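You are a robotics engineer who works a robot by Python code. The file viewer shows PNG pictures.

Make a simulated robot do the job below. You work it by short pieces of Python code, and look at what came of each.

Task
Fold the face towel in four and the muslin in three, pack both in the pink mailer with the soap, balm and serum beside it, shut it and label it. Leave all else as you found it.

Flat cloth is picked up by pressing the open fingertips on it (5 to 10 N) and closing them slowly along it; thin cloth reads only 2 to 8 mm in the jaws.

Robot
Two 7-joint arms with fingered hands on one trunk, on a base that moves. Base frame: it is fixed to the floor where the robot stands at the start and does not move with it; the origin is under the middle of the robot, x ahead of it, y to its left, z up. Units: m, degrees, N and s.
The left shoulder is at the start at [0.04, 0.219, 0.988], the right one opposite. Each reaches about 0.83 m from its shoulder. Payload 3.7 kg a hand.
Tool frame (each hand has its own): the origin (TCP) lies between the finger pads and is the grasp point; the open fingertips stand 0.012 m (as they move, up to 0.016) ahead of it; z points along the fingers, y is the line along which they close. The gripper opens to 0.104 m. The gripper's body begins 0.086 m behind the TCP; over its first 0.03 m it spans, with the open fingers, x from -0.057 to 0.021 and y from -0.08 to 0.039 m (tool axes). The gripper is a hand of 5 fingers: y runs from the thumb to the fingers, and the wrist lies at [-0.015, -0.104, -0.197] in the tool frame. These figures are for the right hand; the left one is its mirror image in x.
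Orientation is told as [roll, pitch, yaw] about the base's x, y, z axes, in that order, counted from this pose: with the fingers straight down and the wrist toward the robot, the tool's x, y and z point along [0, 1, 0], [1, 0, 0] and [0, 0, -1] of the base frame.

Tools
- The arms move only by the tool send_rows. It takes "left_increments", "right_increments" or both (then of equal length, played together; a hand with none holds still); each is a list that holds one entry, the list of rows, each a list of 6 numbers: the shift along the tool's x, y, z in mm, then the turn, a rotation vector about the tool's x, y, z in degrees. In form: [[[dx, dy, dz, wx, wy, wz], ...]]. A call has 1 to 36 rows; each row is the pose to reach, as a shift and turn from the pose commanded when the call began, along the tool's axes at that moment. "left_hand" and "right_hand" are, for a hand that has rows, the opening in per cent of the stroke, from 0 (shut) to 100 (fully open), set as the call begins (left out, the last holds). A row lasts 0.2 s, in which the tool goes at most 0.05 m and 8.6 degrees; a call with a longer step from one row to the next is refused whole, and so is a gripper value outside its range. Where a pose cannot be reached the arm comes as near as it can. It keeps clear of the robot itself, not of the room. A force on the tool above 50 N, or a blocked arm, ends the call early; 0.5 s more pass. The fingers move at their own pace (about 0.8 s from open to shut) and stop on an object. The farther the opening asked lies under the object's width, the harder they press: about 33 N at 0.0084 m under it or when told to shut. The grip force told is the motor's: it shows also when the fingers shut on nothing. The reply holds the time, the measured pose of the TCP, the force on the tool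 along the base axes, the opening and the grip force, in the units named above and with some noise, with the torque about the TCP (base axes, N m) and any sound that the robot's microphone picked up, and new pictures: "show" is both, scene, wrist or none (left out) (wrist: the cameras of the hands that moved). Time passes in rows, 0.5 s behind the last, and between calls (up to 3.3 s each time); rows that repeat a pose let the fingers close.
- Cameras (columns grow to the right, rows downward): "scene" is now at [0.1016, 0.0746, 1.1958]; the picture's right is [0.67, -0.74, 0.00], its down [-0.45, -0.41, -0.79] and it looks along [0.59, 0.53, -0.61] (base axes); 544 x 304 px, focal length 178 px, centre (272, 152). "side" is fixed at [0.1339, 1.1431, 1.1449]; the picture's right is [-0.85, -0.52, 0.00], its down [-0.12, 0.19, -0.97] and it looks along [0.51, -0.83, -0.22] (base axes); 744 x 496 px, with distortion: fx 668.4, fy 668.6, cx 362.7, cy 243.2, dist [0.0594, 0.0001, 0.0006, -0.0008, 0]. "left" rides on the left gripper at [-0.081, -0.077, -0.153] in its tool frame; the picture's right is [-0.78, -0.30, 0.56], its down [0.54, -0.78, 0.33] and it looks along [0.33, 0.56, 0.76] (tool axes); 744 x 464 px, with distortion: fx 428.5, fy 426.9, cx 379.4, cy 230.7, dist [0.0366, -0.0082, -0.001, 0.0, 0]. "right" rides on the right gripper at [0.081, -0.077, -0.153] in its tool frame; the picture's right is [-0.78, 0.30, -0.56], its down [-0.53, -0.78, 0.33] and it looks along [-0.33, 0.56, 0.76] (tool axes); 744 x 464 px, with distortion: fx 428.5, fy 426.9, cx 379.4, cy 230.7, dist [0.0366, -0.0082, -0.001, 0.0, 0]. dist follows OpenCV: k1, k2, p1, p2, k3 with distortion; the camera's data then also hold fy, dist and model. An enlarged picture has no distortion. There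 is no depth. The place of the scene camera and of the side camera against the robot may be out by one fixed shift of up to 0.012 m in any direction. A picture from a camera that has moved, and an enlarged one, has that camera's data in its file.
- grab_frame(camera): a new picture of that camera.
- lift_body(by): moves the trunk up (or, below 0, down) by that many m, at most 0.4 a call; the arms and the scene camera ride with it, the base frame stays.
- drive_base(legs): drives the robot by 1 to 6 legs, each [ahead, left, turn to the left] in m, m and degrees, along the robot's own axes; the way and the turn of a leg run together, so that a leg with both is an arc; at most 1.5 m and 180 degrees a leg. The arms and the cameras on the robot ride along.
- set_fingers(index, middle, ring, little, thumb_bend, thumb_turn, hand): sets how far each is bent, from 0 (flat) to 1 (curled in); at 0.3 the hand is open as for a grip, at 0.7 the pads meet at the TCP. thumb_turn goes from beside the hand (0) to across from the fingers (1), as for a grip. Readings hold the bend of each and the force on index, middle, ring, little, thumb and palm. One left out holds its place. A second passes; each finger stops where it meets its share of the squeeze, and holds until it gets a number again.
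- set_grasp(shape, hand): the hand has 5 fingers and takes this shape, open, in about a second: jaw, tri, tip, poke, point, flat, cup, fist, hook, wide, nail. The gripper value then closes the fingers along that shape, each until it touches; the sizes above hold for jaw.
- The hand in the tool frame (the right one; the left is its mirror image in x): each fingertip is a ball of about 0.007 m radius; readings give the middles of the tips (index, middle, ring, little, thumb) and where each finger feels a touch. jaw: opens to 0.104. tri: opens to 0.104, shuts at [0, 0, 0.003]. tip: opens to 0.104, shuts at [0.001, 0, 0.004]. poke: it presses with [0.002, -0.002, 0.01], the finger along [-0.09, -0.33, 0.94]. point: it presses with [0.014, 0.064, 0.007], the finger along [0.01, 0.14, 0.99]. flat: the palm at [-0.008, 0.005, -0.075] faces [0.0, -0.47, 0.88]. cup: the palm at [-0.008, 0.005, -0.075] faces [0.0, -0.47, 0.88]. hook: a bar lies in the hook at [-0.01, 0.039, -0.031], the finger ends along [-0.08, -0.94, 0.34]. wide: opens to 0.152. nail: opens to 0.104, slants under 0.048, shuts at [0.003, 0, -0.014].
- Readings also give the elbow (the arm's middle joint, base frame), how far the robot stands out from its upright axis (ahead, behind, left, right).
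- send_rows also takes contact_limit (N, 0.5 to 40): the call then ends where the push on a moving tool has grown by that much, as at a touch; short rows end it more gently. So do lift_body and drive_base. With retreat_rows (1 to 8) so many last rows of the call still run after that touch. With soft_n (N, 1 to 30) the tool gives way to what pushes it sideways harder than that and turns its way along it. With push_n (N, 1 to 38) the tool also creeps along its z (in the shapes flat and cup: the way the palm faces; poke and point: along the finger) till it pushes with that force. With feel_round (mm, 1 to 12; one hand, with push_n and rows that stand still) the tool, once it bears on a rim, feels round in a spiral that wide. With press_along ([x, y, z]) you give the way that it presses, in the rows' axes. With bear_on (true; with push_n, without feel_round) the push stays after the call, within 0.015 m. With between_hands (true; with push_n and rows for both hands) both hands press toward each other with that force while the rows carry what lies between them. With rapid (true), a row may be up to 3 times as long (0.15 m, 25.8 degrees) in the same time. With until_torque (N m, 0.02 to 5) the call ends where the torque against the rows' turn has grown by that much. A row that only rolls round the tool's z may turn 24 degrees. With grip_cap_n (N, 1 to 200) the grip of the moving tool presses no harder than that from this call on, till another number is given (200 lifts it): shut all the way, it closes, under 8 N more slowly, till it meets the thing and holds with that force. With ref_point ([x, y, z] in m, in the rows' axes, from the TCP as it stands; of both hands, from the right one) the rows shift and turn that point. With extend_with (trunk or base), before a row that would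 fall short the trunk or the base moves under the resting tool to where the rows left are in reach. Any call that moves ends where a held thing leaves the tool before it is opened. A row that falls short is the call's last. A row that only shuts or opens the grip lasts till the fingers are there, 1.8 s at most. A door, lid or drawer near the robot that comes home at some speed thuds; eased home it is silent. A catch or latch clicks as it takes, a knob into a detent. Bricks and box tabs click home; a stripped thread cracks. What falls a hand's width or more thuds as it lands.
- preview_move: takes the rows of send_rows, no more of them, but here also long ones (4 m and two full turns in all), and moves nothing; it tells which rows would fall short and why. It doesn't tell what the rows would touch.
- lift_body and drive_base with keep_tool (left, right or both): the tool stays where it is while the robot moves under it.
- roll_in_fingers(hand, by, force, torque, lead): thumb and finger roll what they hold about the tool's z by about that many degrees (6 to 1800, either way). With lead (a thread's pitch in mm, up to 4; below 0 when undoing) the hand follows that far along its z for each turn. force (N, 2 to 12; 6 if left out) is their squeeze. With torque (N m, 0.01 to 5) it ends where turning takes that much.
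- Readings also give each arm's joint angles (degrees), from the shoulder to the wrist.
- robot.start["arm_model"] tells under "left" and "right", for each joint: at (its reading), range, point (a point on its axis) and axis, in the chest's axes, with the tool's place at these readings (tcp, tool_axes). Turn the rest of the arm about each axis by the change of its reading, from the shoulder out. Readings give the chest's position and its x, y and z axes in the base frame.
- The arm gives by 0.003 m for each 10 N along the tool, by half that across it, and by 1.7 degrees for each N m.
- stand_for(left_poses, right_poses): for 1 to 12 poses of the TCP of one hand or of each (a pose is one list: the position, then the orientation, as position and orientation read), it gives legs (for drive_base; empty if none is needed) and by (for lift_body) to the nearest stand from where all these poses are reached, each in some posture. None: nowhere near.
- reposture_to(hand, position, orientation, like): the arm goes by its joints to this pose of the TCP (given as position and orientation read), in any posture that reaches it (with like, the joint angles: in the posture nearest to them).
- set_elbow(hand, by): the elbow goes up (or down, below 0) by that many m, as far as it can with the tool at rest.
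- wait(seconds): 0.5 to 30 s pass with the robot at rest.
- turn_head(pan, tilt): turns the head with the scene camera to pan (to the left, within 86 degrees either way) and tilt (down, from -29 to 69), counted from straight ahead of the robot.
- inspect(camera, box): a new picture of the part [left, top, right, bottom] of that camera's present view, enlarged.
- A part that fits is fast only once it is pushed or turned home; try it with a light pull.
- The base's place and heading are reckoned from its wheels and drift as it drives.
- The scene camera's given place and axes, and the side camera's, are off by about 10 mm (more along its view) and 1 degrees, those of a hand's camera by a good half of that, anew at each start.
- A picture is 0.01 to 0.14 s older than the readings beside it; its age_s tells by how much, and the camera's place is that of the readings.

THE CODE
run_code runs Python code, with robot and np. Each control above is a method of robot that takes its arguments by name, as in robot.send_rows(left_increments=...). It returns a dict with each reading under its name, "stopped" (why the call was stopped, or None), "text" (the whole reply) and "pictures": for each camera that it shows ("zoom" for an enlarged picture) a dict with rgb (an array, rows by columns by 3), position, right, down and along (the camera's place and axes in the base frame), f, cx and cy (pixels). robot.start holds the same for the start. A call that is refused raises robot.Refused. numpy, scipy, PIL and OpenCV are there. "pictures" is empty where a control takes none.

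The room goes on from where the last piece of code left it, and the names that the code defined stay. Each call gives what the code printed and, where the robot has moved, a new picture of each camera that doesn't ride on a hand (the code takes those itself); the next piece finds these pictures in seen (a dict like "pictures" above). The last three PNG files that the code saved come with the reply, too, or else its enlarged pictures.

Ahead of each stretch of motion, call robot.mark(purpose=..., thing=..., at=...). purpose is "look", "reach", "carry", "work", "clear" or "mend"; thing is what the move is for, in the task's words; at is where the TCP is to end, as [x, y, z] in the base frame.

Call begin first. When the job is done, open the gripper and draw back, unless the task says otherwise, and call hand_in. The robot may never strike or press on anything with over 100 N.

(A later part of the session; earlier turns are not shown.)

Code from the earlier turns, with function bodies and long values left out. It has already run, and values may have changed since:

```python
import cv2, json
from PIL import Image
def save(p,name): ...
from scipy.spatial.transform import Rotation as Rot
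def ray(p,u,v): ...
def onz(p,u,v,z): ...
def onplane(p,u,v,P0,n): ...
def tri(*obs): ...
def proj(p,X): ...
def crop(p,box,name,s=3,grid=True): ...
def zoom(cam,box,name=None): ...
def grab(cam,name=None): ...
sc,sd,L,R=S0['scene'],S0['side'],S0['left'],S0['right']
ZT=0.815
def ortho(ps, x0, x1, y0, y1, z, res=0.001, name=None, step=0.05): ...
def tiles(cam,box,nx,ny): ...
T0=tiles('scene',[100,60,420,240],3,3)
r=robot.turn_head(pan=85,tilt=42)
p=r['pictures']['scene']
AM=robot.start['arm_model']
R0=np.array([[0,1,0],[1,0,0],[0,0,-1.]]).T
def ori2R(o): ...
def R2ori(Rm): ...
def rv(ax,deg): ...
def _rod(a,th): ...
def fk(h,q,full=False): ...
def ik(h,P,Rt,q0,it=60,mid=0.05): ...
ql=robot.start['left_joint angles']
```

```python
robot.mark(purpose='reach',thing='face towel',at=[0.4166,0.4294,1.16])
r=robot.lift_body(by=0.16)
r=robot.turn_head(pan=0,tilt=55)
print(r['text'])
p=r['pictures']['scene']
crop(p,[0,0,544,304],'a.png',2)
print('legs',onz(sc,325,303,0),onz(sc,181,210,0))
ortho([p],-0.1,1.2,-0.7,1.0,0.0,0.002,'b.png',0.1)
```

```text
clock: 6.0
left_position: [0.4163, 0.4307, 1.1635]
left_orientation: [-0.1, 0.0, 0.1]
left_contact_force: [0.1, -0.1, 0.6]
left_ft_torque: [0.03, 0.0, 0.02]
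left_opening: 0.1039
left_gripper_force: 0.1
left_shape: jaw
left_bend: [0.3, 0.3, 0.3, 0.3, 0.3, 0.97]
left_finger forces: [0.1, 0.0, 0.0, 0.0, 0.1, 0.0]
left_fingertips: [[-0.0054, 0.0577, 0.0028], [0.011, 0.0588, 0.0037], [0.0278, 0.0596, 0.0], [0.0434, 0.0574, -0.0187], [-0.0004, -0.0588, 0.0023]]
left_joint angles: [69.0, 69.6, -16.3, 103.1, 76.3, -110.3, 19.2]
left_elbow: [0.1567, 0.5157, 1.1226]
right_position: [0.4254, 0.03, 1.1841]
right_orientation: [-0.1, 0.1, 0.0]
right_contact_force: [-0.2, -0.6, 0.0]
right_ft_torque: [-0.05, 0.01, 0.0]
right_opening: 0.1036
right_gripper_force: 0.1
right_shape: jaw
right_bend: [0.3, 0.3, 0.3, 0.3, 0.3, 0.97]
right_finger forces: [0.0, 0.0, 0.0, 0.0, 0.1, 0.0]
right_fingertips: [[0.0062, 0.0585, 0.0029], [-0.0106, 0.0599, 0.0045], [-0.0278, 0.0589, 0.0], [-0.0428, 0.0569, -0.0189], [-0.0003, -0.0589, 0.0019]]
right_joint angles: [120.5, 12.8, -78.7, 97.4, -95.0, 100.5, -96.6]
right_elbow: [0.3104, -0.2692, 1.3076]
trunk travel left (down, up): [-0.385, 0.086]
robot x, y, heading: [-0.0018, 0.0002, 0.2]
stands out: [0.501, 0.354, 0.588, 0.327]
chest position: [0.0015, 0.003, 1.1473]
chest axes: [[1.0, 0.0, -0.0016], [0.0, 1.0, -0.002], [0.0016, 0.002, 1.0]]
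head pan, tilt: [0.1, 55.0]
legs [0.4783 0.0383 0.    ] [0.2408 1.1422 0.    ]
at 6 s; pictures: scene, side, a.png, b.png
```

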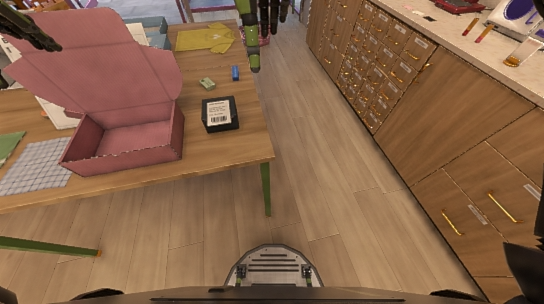

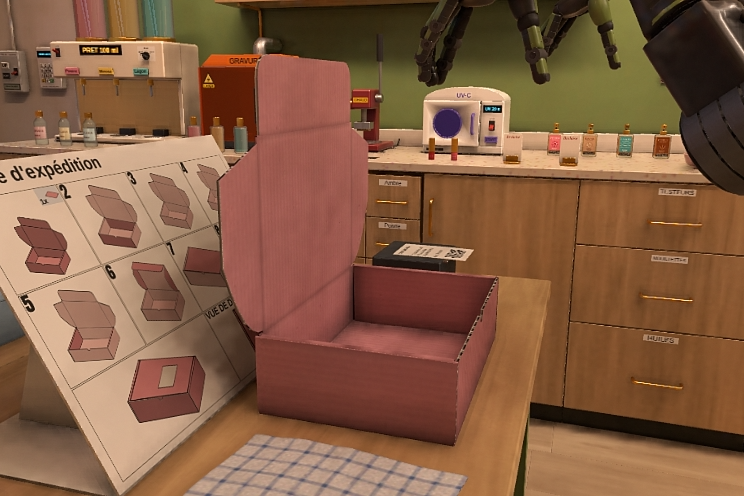

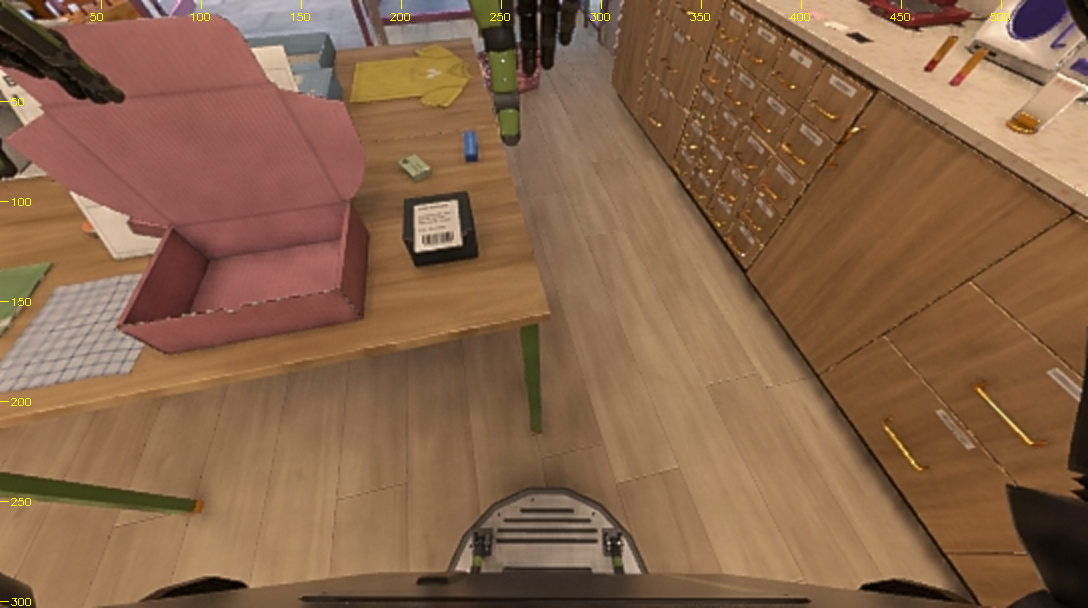

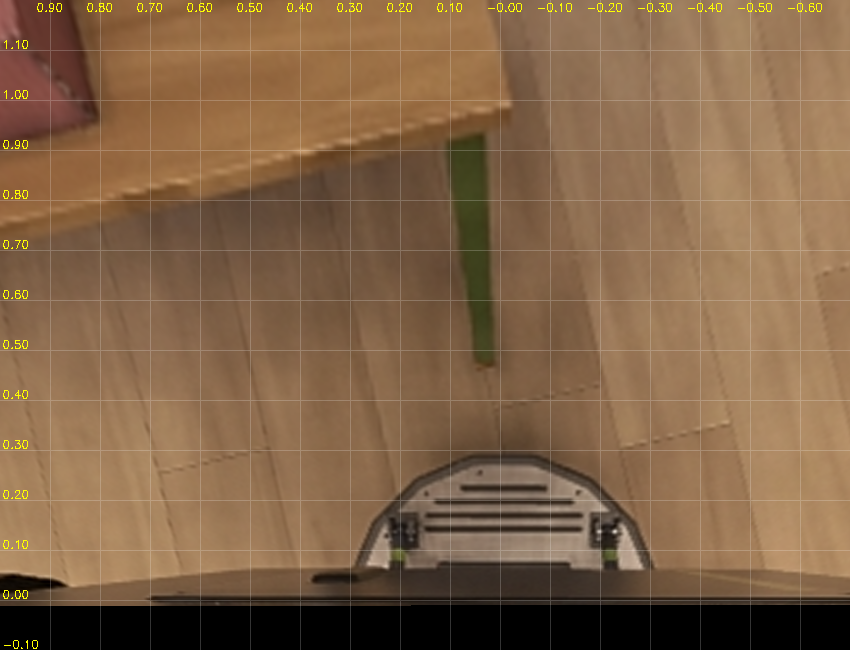

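```python
P1=p
T1=tiles('scene',[0,0,290,220],4,4)
ortho([P1]+T1,0.25,1.15,-0.05,1.0,ZT,0.001,'a.png',0.05)
robot.mark(purpose='reach',thing='face towel',at=[0.21,1.41,1.16])
r=robot.drive_base(legs=[[-0.02,0.90,11.8]])
print(r['text'])
p=r['pictures']['scene']
crop(p,[0,0,544,304],'b.png',2)
```

```text
clock: 11.8
left_position: [0.2161, 1.4202, 1.1635]
left_orientation: [-0.1, 0.0, 11.2]
left_contact_force: [0.3, 0.4, -0.2]
left_ft_torque: [0.0, 0.0, 0.0]
left_opening: 0.1039
left_gripper_force: 0.0
left_shape: jaw
left_bend: [0.3, 0.3, 0.3, 0.3, 0.3, 0.97]
left_finger forces: [0.1, 0.1, 0.0, 0.0, 0.0, 0.0]
left_fingertips: [[-0.0054, 0.0577, 0.0028], [0.011, 0.0588, 0.0037], [0.0278, 0.0596, 0.0], [0.0434, 0.0574, -0.0187], [-0.0004, -0.0588, 0.0023]]
left_joint angles: [69.2, 69.5, -16.3, 103.2, 76.2, -110.4, 19.2]
left_elbow: [-0.0543, 1.4512, 1.1245]
right_position: [0.3014, 1.0305, 1.1852]
right_orientation: [0.0, 0.0, 11.2]
right_contact_force: [0.4, 0.2, 0.3]
right_ft_torque: [-0.01, 0.0, -0.01]
right_opening: 0.1036
right_gripper_force: 0.1
right_shape: jaw
right_bend: [0.3, 0.3, 0.3, 0.3, 0.3, 0.97]
right_finger forces: [0.0, 0.0, 0.1, 0.1, 0.1, 0.0]
right_fingertips: [[0.0062, 0.0585, 0.0029], [-0.0106, 0.0599, 0.0045], [-0.0278, 0.0589, 0.0], [-0.0428, 0.0569, -0.0189], [-0.0003, -0.0589, 0.0019]]
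right_joint angles: [120.5, 13.0, -78.7, 97.4, -95.0, 100.5, -96.6]
right_elbow: [0.2454, 0.7125, 1.3084]
trunk travel left (down, up): [-0.384, 0.087]
robot x, y, heading: [-0.1076, 0.9189, 11.2]
stands out: [0.502, 0.354, 0.587, 0.328]
chest position: [-0.1072, 0.9202, 1.1472]
chest axes: [[0.9809, 0.1946, -0.0017], [-0.1946, 0.9809, -0.0014], [0.0013, 0.0017, 1.0]]
head pan, tilt: [0.1, 55.0]
at 12 s; pictures: scene, side, a.png, b.png
```

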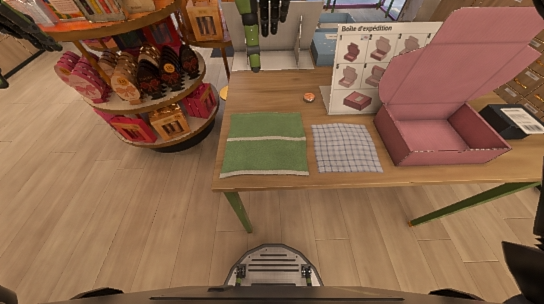

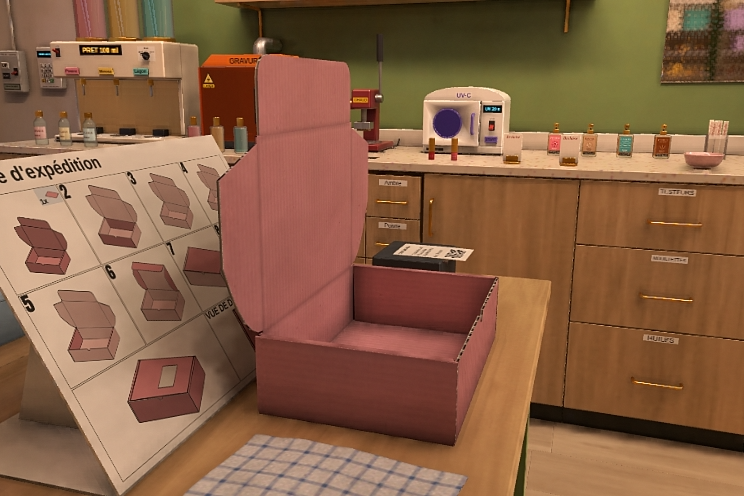

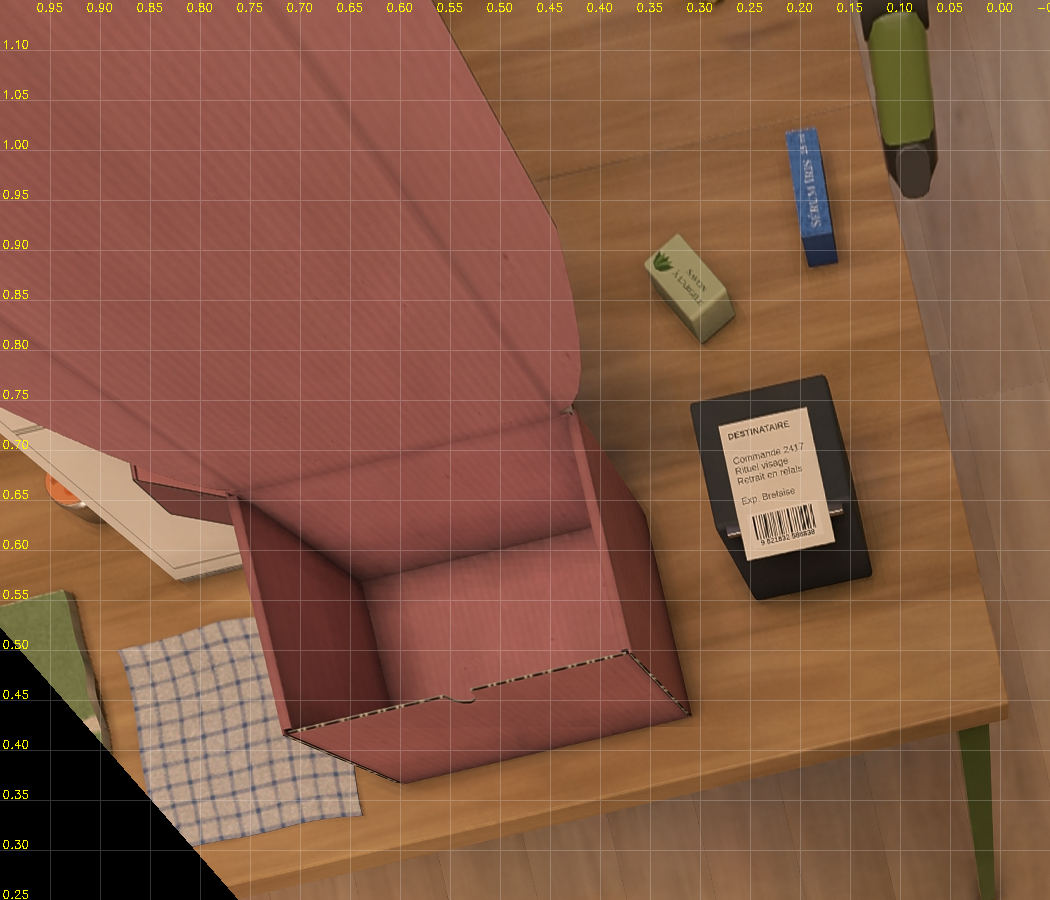

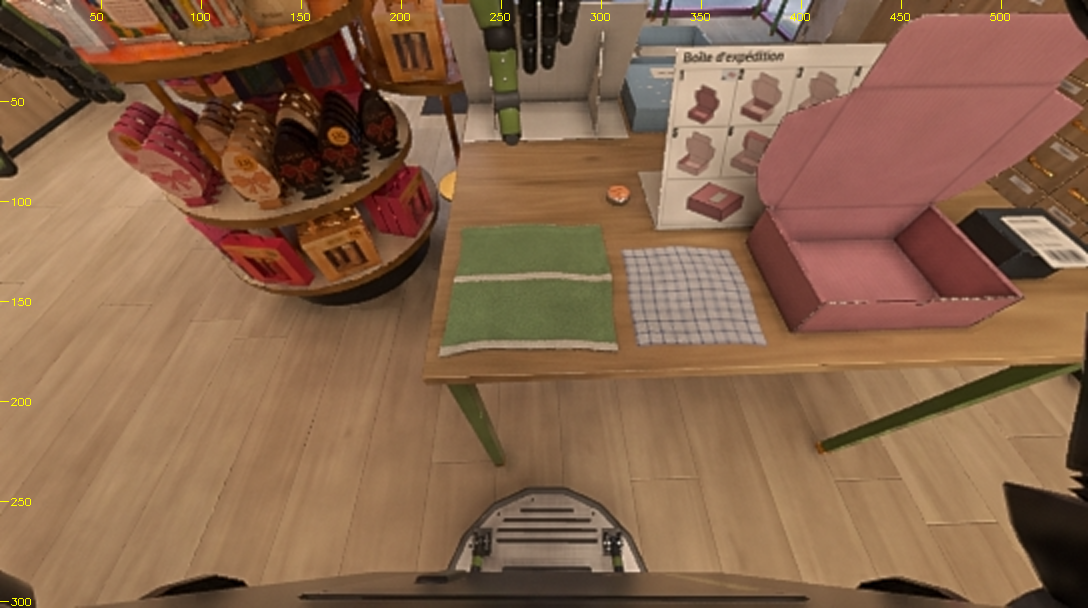

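```python
TH=12.0; C0=np.array([0.44,-0.005,0.]); RW=rv([0,0,1],TH)
def W(P): return (np.array(P,float)-C0)@RW      # base -> table frame
def B(P): return np.array(P,float)@RW.T+C0      # table -> base
def pw(p):
    q=dict(p); q['position']=W(p['position'])
    for k in('right','down','along'): q[k]=np.array(p[k])@RW
    return q
def zw(cam,box,name=None): return pw(zoom(cam,box,name))
def gw(cam,name=None): return pw(grab(cam,name))
def tw(cam,box,nx,ny): return [pw(t) for t in tiles(cam,box,nx,ny)]
last=r
P2=pw(p); T2=tw('scene',[200,70,400,200],3,3)
ortho([P2]+T2,-0.05,0.5,0.55,1.28,ZT,0.0007,'a.png',0.05)
zoom('scene',[285,80,335,110],'b.png')
zoom('scene',[320,15,450,120],'c.png')
print(W([-0.1076,0.9189,0]))
```

```text
[-0.3435  1.0176  0.    ]
at 12 s; pictures: a.png, b.png, c.png
```

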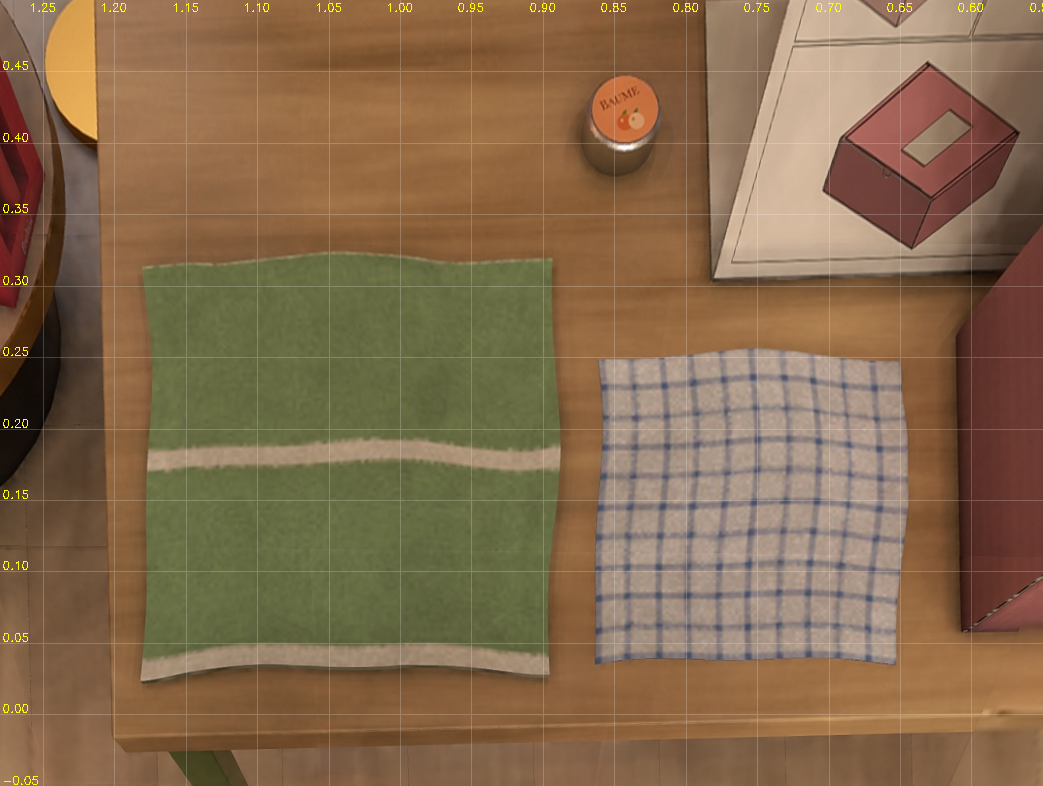

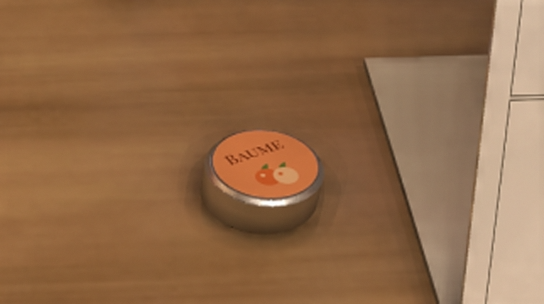

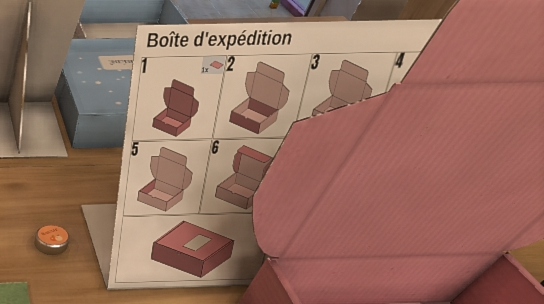

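```python
from scipy.interpolate import CubicSpline, PchipInterpolator
from scipy.spatial.transform import Slerp, RotationSpline
ST={'r':last}
def keep(r): ST['r']=r; return r
def pose(h,r=None):
    r=r or ST['r']; return W(r[h+'_position']), RW.T@ori2R(r[h+'_orientation'])
def O(roll=0,pitch=0,yaw=0): return ori2R([roll,pitch,yaw])
def tips(h,r=None):
    r=r or ST['r'];P,Rm=pose(h,r); return P+np.array(r[h+'_fingertips'])@Rm.T
def stat(r=None,hs=('left','right')):
    r=r or ST['r']
    print('t',r['clock'],'stopped:',r['stopped'])
    for h in hs:
        P,Rm=pose(h,r)
        print(h,P,np.round(R2ori(Rm),1),'F',np.round(np.array(r[h+'_contact_force'])@RW,1),'open',r[h+'_opening'],'grip',r[h+'_gripper_force'],'ff',r[h+'_finger forces'],'q',r[h+'_joint angles'])
    known=[k for k in robot.start.keys()]
    for l in r['text'].split('\n'):
        k=l.split(':')[0]
        if k not in known: print('  >',l)
def dense(h,wps,smooth=True,N=200):
    P0,Rs=pose(h);Ps=[P0];Rr=[Rs]
    for w in wps:
        if isinstance(w,tuple): Ps.append(np.array(w[0],float));Rr.append(w[1])
        else: Ps.append(np.array(w,float));Rr.append(Rr[-1])
    Ps=np.array(Ps);Rr=Rot.from_matrix(np.array(Rr))
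    d=np.maximum(np.linalg.norm(np.diff(Ps,axis=0),axis=1),(Rr[1:]*Rr[:-1].inv()).magnitude()*0.3)+1e-4
    return Ps,Rr,d
def plan(left=None,right=None,v=0.035,w=7.0,hold=0,smooth=True,ease=True,n=None):
    hs={h:x for h,x in(('left',left),('right',right)) if x is not None}
    D={h:dense(h,x) for h,x in hs.items()}
    same=len({len(D[h][2]) for h in D})==1
    out={}
    fs={}
    for h in D:
        Ps,Rr,d=D[h]
        if same: d=np.max([D[k][2] for k in D],axis=0)
        s=np.r_[0,np.cumsum(d)]/d.sum()
        f=PchipInterpolator(s,Ps) if smooth and len(s)>2 else (lambda t,s=s,Ps=Ps: np.stack([np.interp(t,s,Ps[:,i]) for i in range(3)],1))
        fs[h]=(f,Slerp(s,Rr),s[-1])
    def prof(k):
        if not ease or k<3: return np.arange(1,k+1)/k
        m=min(3,k//2); vv=np.ones(k)
        for i in range(m): vv[i]=min(vv[i],(i+1)/(m+1)); vv[-1-i]=min(vv[-1-i],(i+1)/(m+1))
        return np.cumsum(vv)/vv.sum()
    for k in ([n] if n else range(1,200)):
        t=np.r_[0,prof(k)];ok=True
        for h in D:
            f,sl,se=fs[h];tt=np.clip(t,0,se);P=f(tt);Rm=sl(tt)
            out[h]=(P[1:],Rm[1:].as_matrix())
            if np.linalg.norm(np.diff(P,axis=0),axis=1).max()>v or np.degrees((Rm[1:]*Rm[:-1].inv()).magnitude().max())>w: ok=False
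        if ok: break
    for h in out:
        P,Rm=out[h]
        if hold: out[h]=(np.r_[P,np.repeat(P[-1:],hold,0)],np.r_[Rm,np.repeat(Rm[-1:],hold,0)])
    return out
def torows(h,P,Rm,base=None):
    P0,Rs=base or pose(h)
    return [[round(float(x),3) for x in np.r_[(p-P0)@Rs*1000,np.degrees(Rot.from_matrix(Rs.T@m).as_rotvec())]] for p,m in zip(P,Rm)]
def prev(pl):
    kw={h+'_increments':[torows(h,*pl[h])[:36]] for h in pl}
    r=robot.preview_move(**kw); print(len(list(kw.values())[0][0]),'rows:',r['text']); return r
def run(pl,lh=None,rh=None,quiet=False,**k):
    kw={h+'_increments':[torows(h,*pl[h])] for h in pl}
    if lh is not None: kw['left_hand']=lh
    if rh is not None: kw['right_hand']=rh
    r=keep(robot.send_rows(**kw,**k))
    if not quiet: stat(r,tuple(pl))
    return r
def still(hs,n=2,lh=None,rh=None,quiet=False,dz=0,**k):
    kw={h+'_increments':[[[0,0,dz*(i+1)/n,0,0,0] for i in range(n)]] for h in hs}
    if lh is not None: kw['left_hand']=lh
    if rh is not None: kw['right_hand']=rh
    r=keep(robot.send_rows(**kw,**k))
    if not quiet: stat(r,tuple(hs))
    return r
def mark(purpose,thing,at): robot.mark(purpose=purpose,thing=thing,at=[round(float(x),4) for x in B(at)])
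stat()
pl=plan(left=[([0.16,1.24,1.0],O(0,0,-6)),([0.285,1.153,0.875],O(0,0,-10))],right=[([0.18,0.95,1.02],O(0,0,6)),([0.29,0.92,0.875],O(0,0,10))],v=0.04)
prev(pl)
```

```text
t 11.8 stopped: None
left [0.0773 1.4406 1.1635] [-0.1  0.  -0.8] F [ 0.4  0.3 -0.2] open 0.1039 grip 0.0 ff [0.1, 0.1, 0.0, 0.0, 0.0, 0.0] q [69.2, 69.5, -16.3, 103.2, 76.2, -110.4, 19.2]
right [0.0797 1.0417 1.1852] [ 0.   0.  -0.8] F [0.4 0.1 0.3] open 0.1036 grip 0.1 ff [0.0, 0.0, 0.1, 0.1, 0.1, 0.0] q [120.5, 13.0, -78.7, 97.4, -95.0, 100.5, -96.6]
16 rows: every row is in reach
left fingertips at the last pose, as now bent (base frame): [[0.535, 1.177, 0.873], [0.536, 1.194, 0.872], [0.536, 1.211, 0.876], [0.533, 1.226, 0.895], [0.418, 1.179, 0.874]]
right fingertips at the last pose, as now bent (base frame): [[0.583, 0.982, 0.872], [0.59, 0.966, 0.871], [0.597, 0.951, 0.875], [0.6, 0.936, 0.894], [0.477, 0.932, 0.874]]
at 12 s; pictures: scene, side
```

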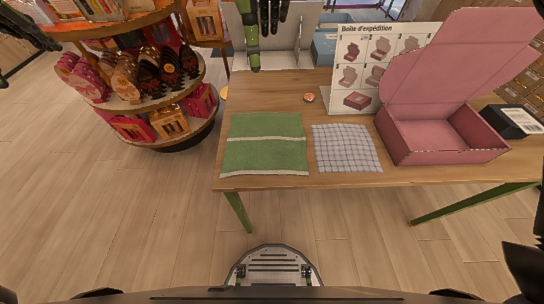

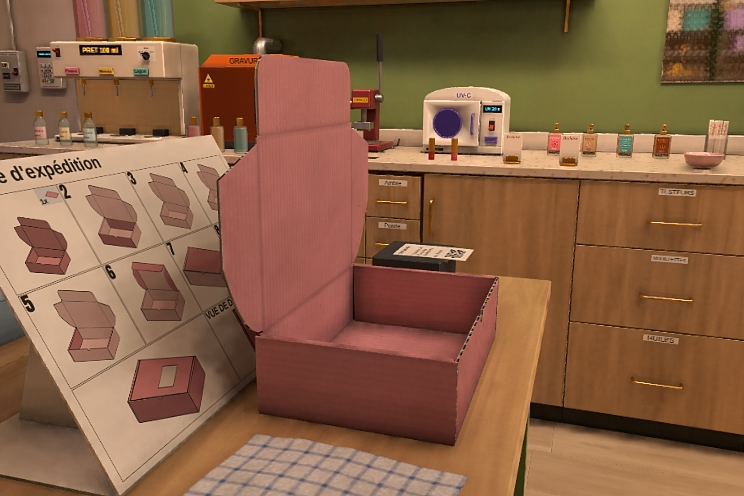

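```python
mark('reach','face towel',[0.29,0.92,0.875])
r=run(pl,lh=38,rh=38)
for h in('left','right'): print(h,r[h+'_fingertips'],r[h+'_bend'],W(r[h+'_elbow']))
HL=gw('left','a.png');HR=gw('right','b.png')
Z=zw('scene',[200,60,340,190],'c.png')
```

```text
t 16.0 stopped: None
left [0.2825 1.1534 0.8761] [  0.3   0.  -10.1] F [ 0.1  0.5 -0.5] open 0.0389 grip 0.0 ff [0.0, 0.0, 0.0, 0.0, 0.1, 0.0] q [59.2, 26.9, -52.8, 81.0, 39.2, -73.1, 31.6]
right [0.2899 0.9216 0.8747] [-0.1  0.3 10.2] F [ 0.3  0.3 -0.8] open 0.039 grip 0.1 ff [0.0, 0.0, 0.1, 0.0, 0.1, 0.0] q [85.0, 24.5, -95.8, 74.8, -120.5, 54.8, -129.2]
  > left joints allow a turn about the tool's z of: [80.0, -100.0]
  > right joints allow a turn about the tool's z of: [80.0, -20.0]
left [[-0.0059, 0.0268, 0.0042], [0.0112, 0.0268, 0.0042], [0.027, 0.0275, 0.0008], [0.0415, 0.0298, -0.0125], [-0.0008, -0.0268, 0.0028]] [0.55, 0.55, 0.55, 0.54, 0.55, 1.0] [-0.0464  1.3621  1.0127]
right [[0.0059, 0.026, 0.0038], [-0.0109, 0.0277, 0.0042], [-0.0269, 0.0269, 0.0007], [-0.0421, 0.0283, -0.0113], [0.0, -0.0278, 0.0026]] [0.55, 0.55, 0.55, 0.55, 0.55, 1.0] [-0.0174  0.6803  1.1196]
at 16 s; pictures: scene, side, a.png, b.png, c.png
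```

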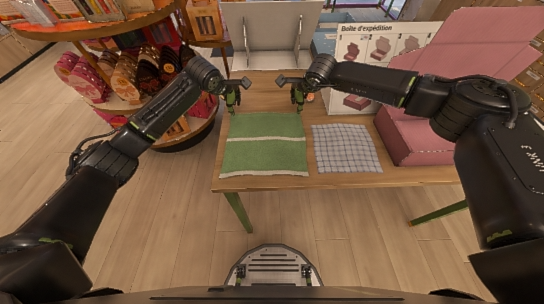

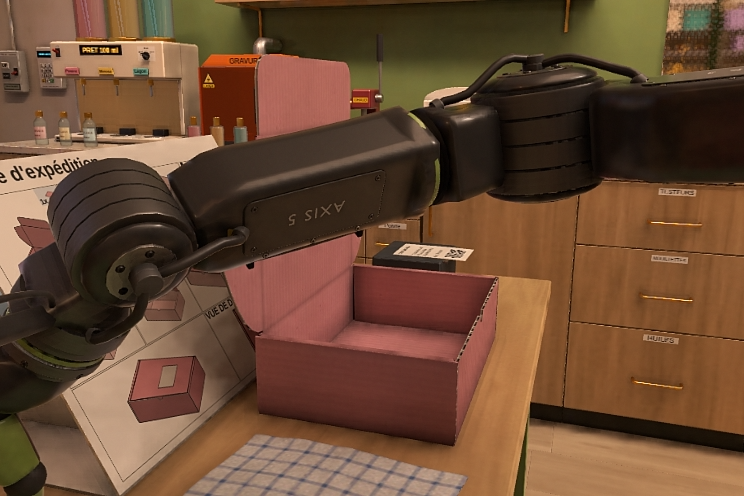

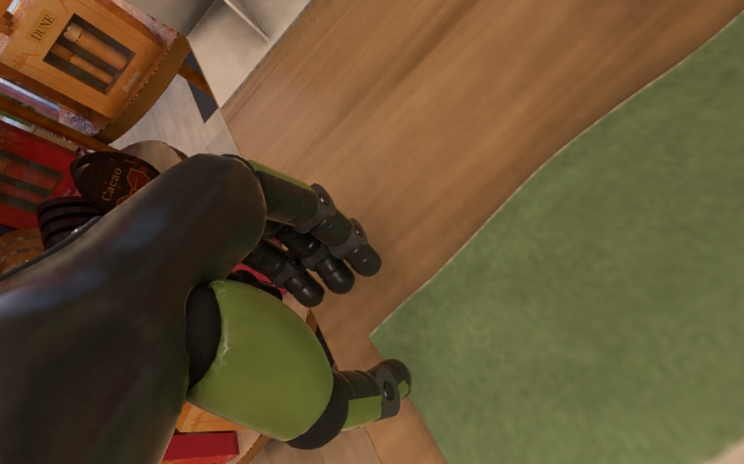

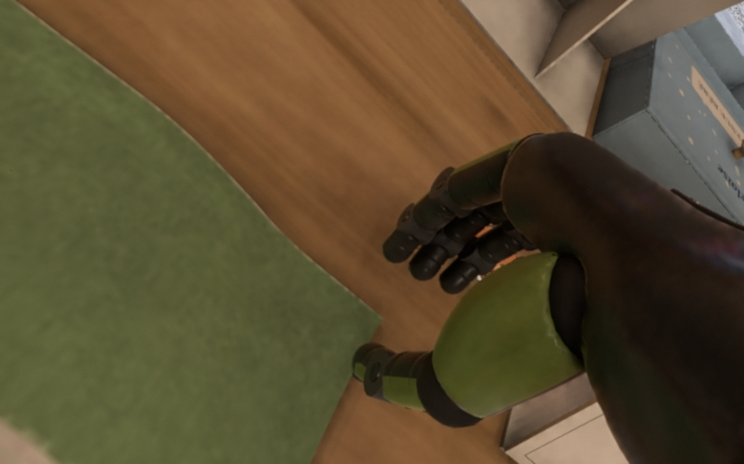

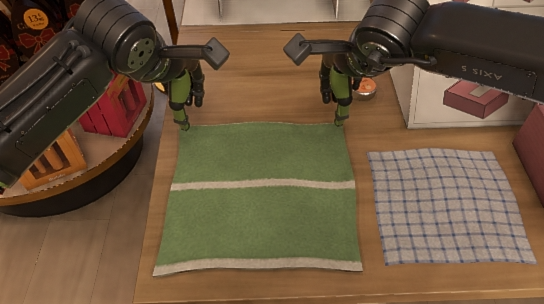

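```python
def overlay(p,pts,name,box=None,s=2,rad=0.007,col=(255,0,0)):
    h,w=p['rgb'].shape[:2]; box=box or [0,0,w,h]; l,t,r_,b=box
    c=cv2.resize(np.ascontiguousarray(p['rgb'][t:b,l:r_]),None,fx=s,fy=s,interpolation=cv2.INTER_CUBIC)
    for X in pts:
        u,v=proj(p,X)[0]; d=(X-p['position'])@p['along']
        cv2.circle(c,(int((u-l+.5)*s),int((v-t+.5)*s)),max(1,int(rad*p['f']/d*s)),col,1)
    if name: Image.fromarray(c).save(name)
    return c
a=overlay(HL,tips('left'),None,[270,200,450,420],3);b=overlay(HR,tips('right'),None,[320,200,500,420],3)
Image.fromarray(np.hstack([a,b])).save('a.png')
Z1=zw('scene',[215,80,255,125]);Z2=zw('scene',[275,80,320,125])
a=overlay(Z1,tips('left'),None,[150,0,400,304],2);b=overlay(Z2,tips('right'),None,[150,0,400,304],2)
Image.fromarray(np.hstack([a,b])).save('b.png')
print(tips('left'),tips('right'))
print(onz(HL,369,336,ZT+.003),onz(HR,382,319,ZT+.003))
ortho([HL],0.15,0.40,0.85,1.25,ZT+.003,0.0007,'c1.png');ortho([HR],0.15,0.40,0.85,1.25,ZT+.003,0.0007,'c2.png')
Image.fromarray(np.hstack([np.array(Image.open('c1.png')),np.array(Image.open('c2.png'))])).save('c.png')
```

```text
[[0.3078 1.1429 0.8719]
 [0.3108 1.1597 0.872 ]
 [0.3143 1.1751 0.8754]
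 [0.3191 1.1889 0.8888]
 [0.256  1.1573 0.8733]] [[0.3145 0.932  0.8708]
 [0.3191 0.9157 0.8704]
 [0.3212 0.8998 0.8739]
 [0.3253 0.8852 0.8859]
 [0.2626 0.9166 0.8722]]
[0.3078 1.1907 0.818 ] [0.3183 0.895  0.818 ]
at 16 s; pictures: c1.png, c2.png, c.png
```

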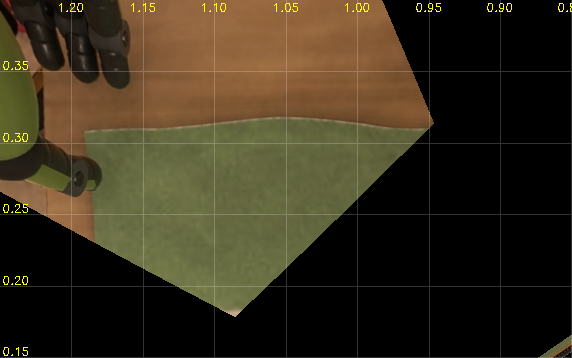

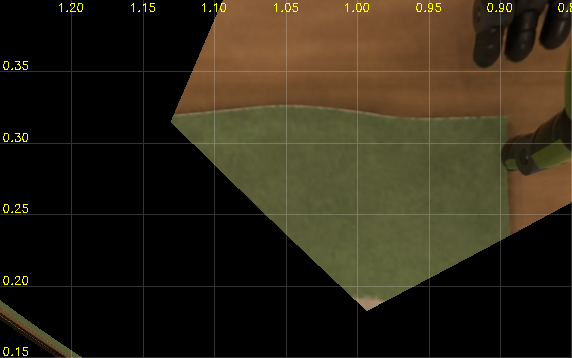

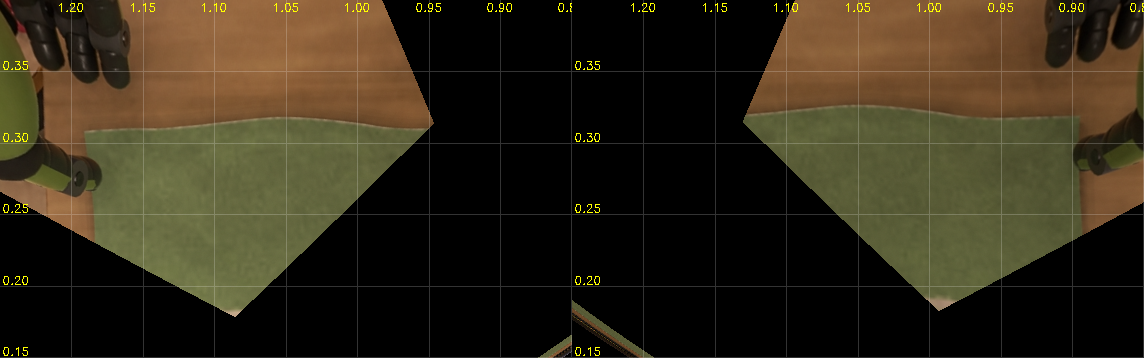

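View /workdir/runs/start0/a.png

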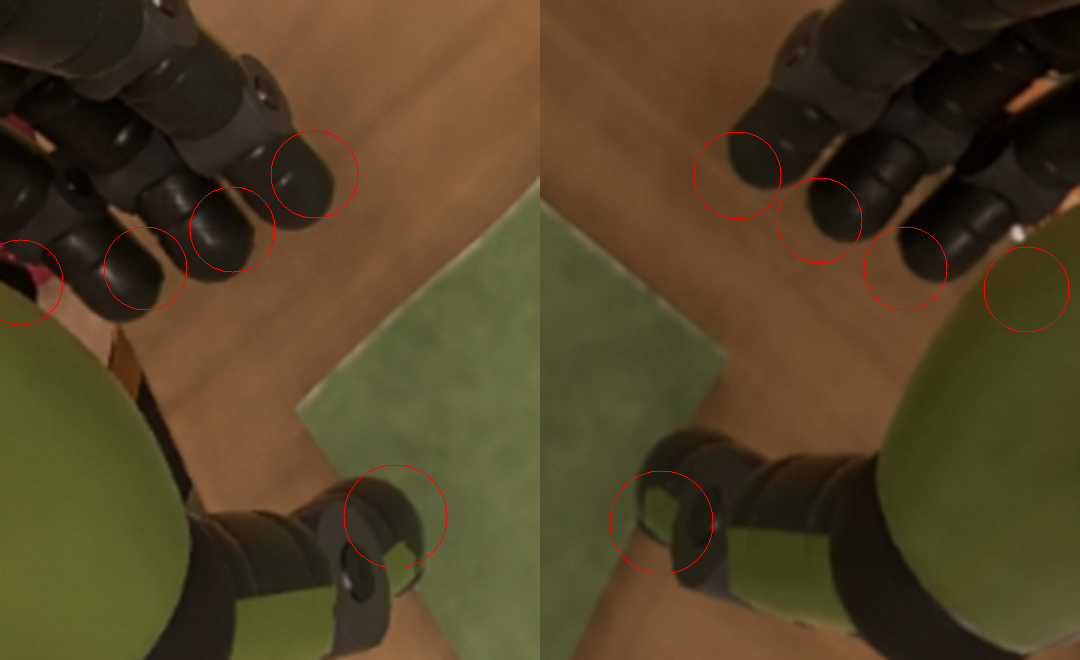

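View /workdir/runs/start0/b.png

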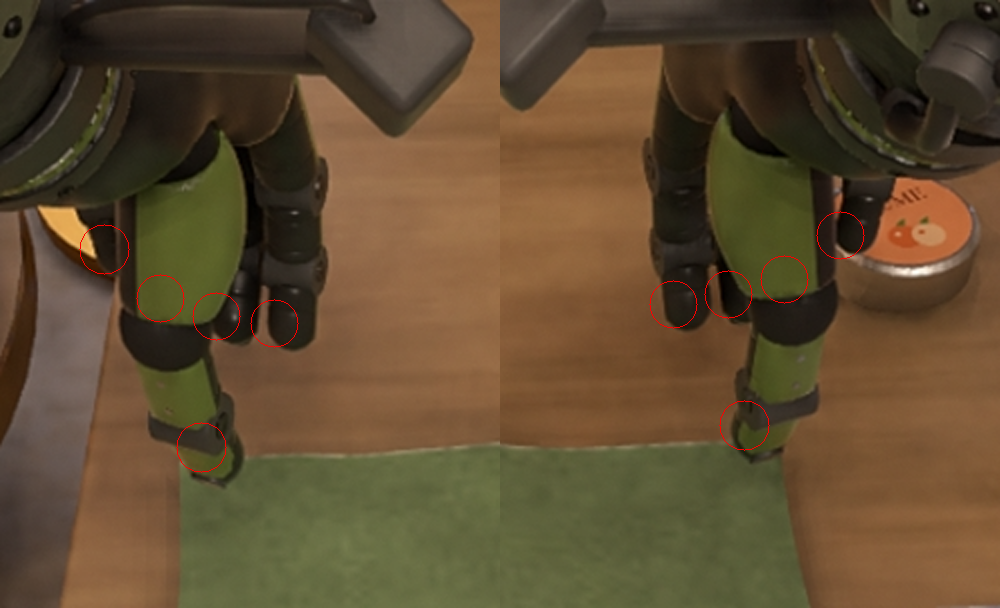

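```python
COR={'left':(-6/428.5,4/428.5),'right':(8/428.5,-5/428.5),'scene':(0.006,0.002),'side':(0,0)}
def cor(p,cam):
    q=pw(p);a,b=COR[cam]
    Rc=Rot.from_rotvec(-a*q['down']+b*q['right']).as_matrix()
    # features appear shifted by (+a,+b): turn the camera the other way
    t=Rc@q['along']
    if a*(t@q['right'])+b*(t@q['down'])>0: Rc=Rc.T
    for k in('right','down','along'): q[k]=Rc@q[k]
    return q
def zw(cam,box,name=None): return cor(zoom(cam,box,name),cam)
def gw(cam,name=None): return cor(grab(cam,name),cam)
def tw(cam,box,nx,ny): return [cor(t,cam) for t in tiles(cam,box,nx,ny)]
HL=gw('left');HR=gw('right');Z=zw('scene',[215,100,320,185])
print(onz(HL,369,336,ZT+.003),onz(HR,382,319,ZT+.003))
mark('reach','face towel',[0.281,0.928,0.829])
pl=plan(left=[([0.279,1.156,0.84],O(0,-1.5,-10))],right=[([0.281,0.928,0.84],O(0,-1.5,10))],v=0.015)
r=run(pl)
r=still(('left','right'),n=8,push_n=7)
print(r['left_fingertips'],r['right_fingertips'])
HL=gw('left','a.png');HR=gw('right','b.png')
```

```text
[0.3073 1.186  0.818 ] [0.3123 0.8979 0.818 ]
t 17.3 stopped: None
left [0.2804 1.1553 0.8386] [ -0.   -1.2 -10.1] F [-0.3  0.3 -0.6] open 0.0389 grip 0.0 ff [0.0, 0.1, 0.1, 0.0, 0.1, 0.0] q [54.8, 27.5, -53.3, 81.0, 36.2, -67.9, 32.6]
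right [0.2795 0.9282 0.8411] [ 0.1 -1.3 10.1] F [1.  0.3 0.5] open 0.039 grip 0.0 ff [0.0, 0.0, 0.1, 0.1, 0.0, 0.0] q [81.4, 25.0, -97.3, 77.2, -127.6, 51.9, -123.2]
  > left joints allow a turn about the tool's z of: [80.0, -100.0]
  > right joints allow a turn about the tool's z of: [90.0, -20.0]
t 19.4 stopped: None
left [0.2815 1.1553 0.8344] [ -0.1  -1.2 -10.2] F [0.  1.  8.5] open 0.0387 grip 0.1 ff [0.1, 0.0, 0.0, 0.1, 0.1, 0.1] q [54.5, 27.0, -53.3, 79.5, 36.1, -67.0, 32.0]
right [0.281  0.927  0.8345] [ 0.1 -1.7 10. ] F [-0.3 -0.4  9.7] open 0.0389 grip 0.0 ff [0.1, 0.1, 0.0, 0.1, 0.0, 0.0] q [80.6, 24.4, -97.5, 76.0, -128.2, 50.9, -123.0]
  > left_mean force: [-0.28, 0.01, 5.36]
  > right_mean force: [-0.15, 0.02, 5.06]
  > left joints allow a turn about the tool's z of: [80.0, -100.0]
  > right joints allow a turn about the tool's z of: [90.0, -20.0]
[[-0.0059, 0.0268, 0.0042], [0.0112, 0.0268, 0.0042], [0.027, 0.0275, 0.0008], [0.0415, 0.0298, -0.0125], [0.0006, -0.0279, 0.0033]] [[0.0059, 0.026, 0.0038], [-0.0109, 0.0277, 0.0042], [-0.0269, 0.0269, 0.0007], [-0.0421, 0.0283, -0.0113], [-0.0005, -0.0281, 0.0028]]
at 19 s; pictures: scene, side, a.png, b.png
```

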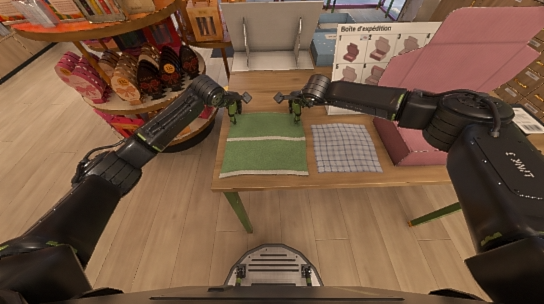

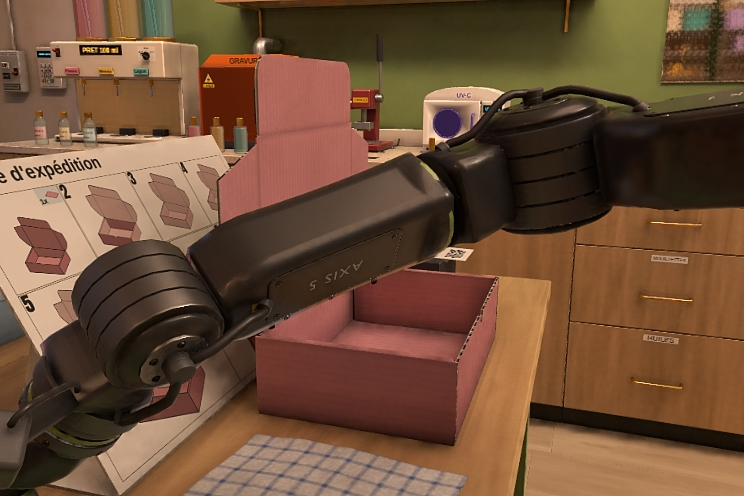

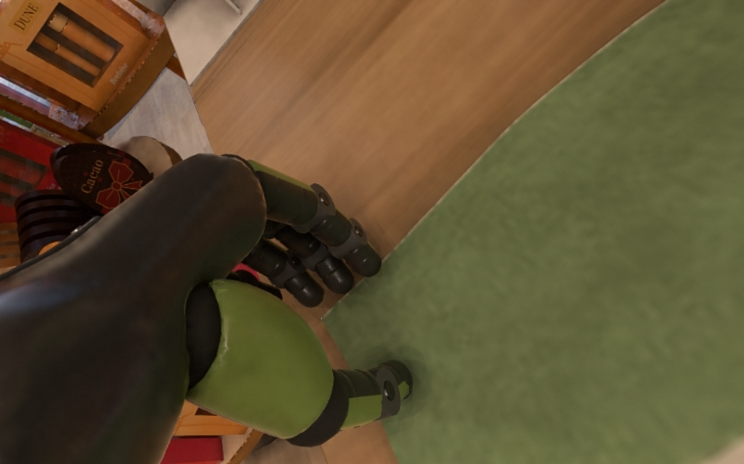

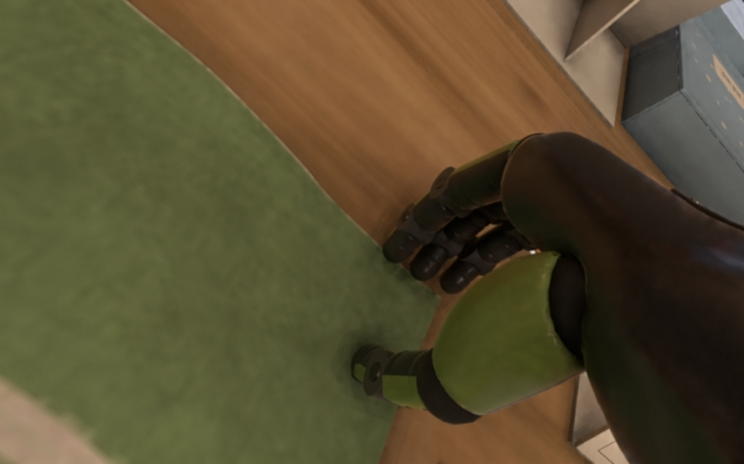

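```python
ZT=0.820
print(tips('left'),tips('right'))
print('L edge',[onz(HL,*q,ZT+.003) for q in[(321,319),(385,258),(440,196)]])
print('R edge',[onz(HR,*q,ZT+.003) for q in[(440,297),(380,245),(330,197)]])
a=zw('left',[290,210,440,360]);b=zw('right',[330,210,480,360])
Image.fromarray(np.hstack([a['rgb'],b['rgb']])).save('a.png')
save(zoom('side',[0,380,170,496]),'b.png')
```

```text
[[0.3069 1.1448 0.8308]
 [0.3099 1.1616 0.8307]
 [0.3133 1.177  0.8341]
 [0.3179 1.191  0.8474]
 [0.2542 1.1608 0.8305]] [[0.3057 0.9374 0.8315]
 [0.3103 0.9211 0.8311]
 [0.3122 0.9052 0.8346]
 [0.3158 0.8904 0.8466]
 [0.2535 0.9217 0.8309]]
L edge [array([0.3049, 1.1848, 0.823 ]), array([0.3065, 1.1393, 0.823 ]), array([0.3119, 1.1001, 0.823 ])]
R edge [array([0.3102, 0.902 , 0.823 ]), array([0.3093, 0.9437, 0.823 ]), array([0.3107, 0.9772, 0.823 ])]
at 19 s; pictures: a.png, b.png
```

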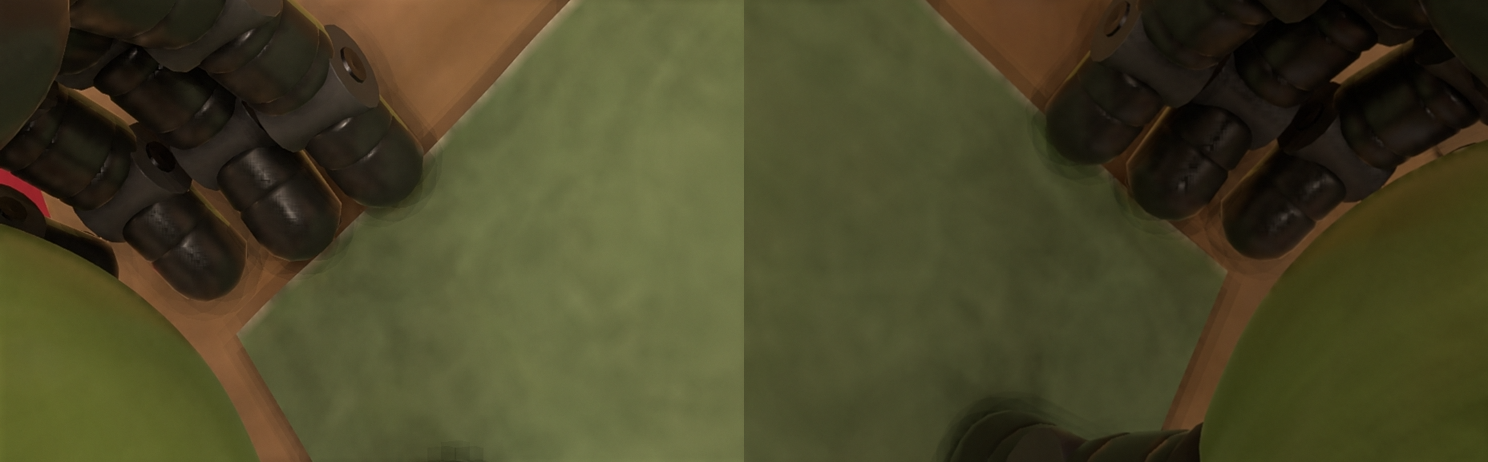

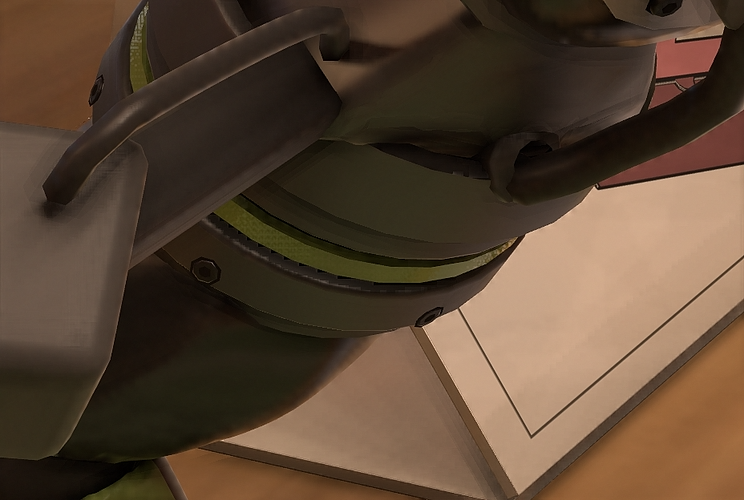

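```python
mark('work','face towel',[0.281,0.928,0.834])
r=still(('left','right'),n=8,lh=0,rh=0,push_n=7,grip_cap_n=6)
print(r['left_fingertips'],r['right_fingertips'])
HL=gw('left','a.png');HR=gw('right','b.png')
Z=zw('scene',[210,80,330,185],'c.png')
```

```text
t 21.5 stopped: None
left [0.2799 1.1534 0.8337] [-0.4 -1.6 -9.8] F [-0.7 -0.5  8.2] open 0.0 grip 5.9 ff [0.1, 0.0, 0.0, 0.0, 0.1, 0.0] q [54.3, 27.0, -53.2, 80.0, 35.6, -66.9, 32.8]
right [0.2794 0.9293 0.8358] [ 0.1 -1.9 10.1] F [-1.1  0.9  7.1] open 0.0 grip 5.8 ff [0.0, 0.0, 0.0, 0.0, 0.0, 0.0] q [80.6, 24.4, -97.5, 76.2, -128.5, 50.9, -122.8]
  > left_mean force: [-0.83, -0.76, 7.16]
  > right_mean force: [-1.33, 0.23, 7.31]
  > left joints allow a turn about the tool's z of: [80.0, -100.0]
  > right joints allow a turn about the tool's z of: [90.0, -20.0]
[[-0.007, 0.0041, 0.0057], [0.0118, 0.0041, 0.0036], [0.0272, 0.0002, 0.0009], [0.0423, 0.0022, -0.012], [0.0017, -0.0135, 0.0039]] [[0.005, 0.0032, 0.0038], [-0.0116, 0.004, 0.0037], [-0.0279, -0.0007, 0.0003], [-0.042, 0.0025, -0.0113], [-0.0013, -0.0151, 0.0039]]
at 22 s; pictures: scene, side, a.png, b.png, c.png
```

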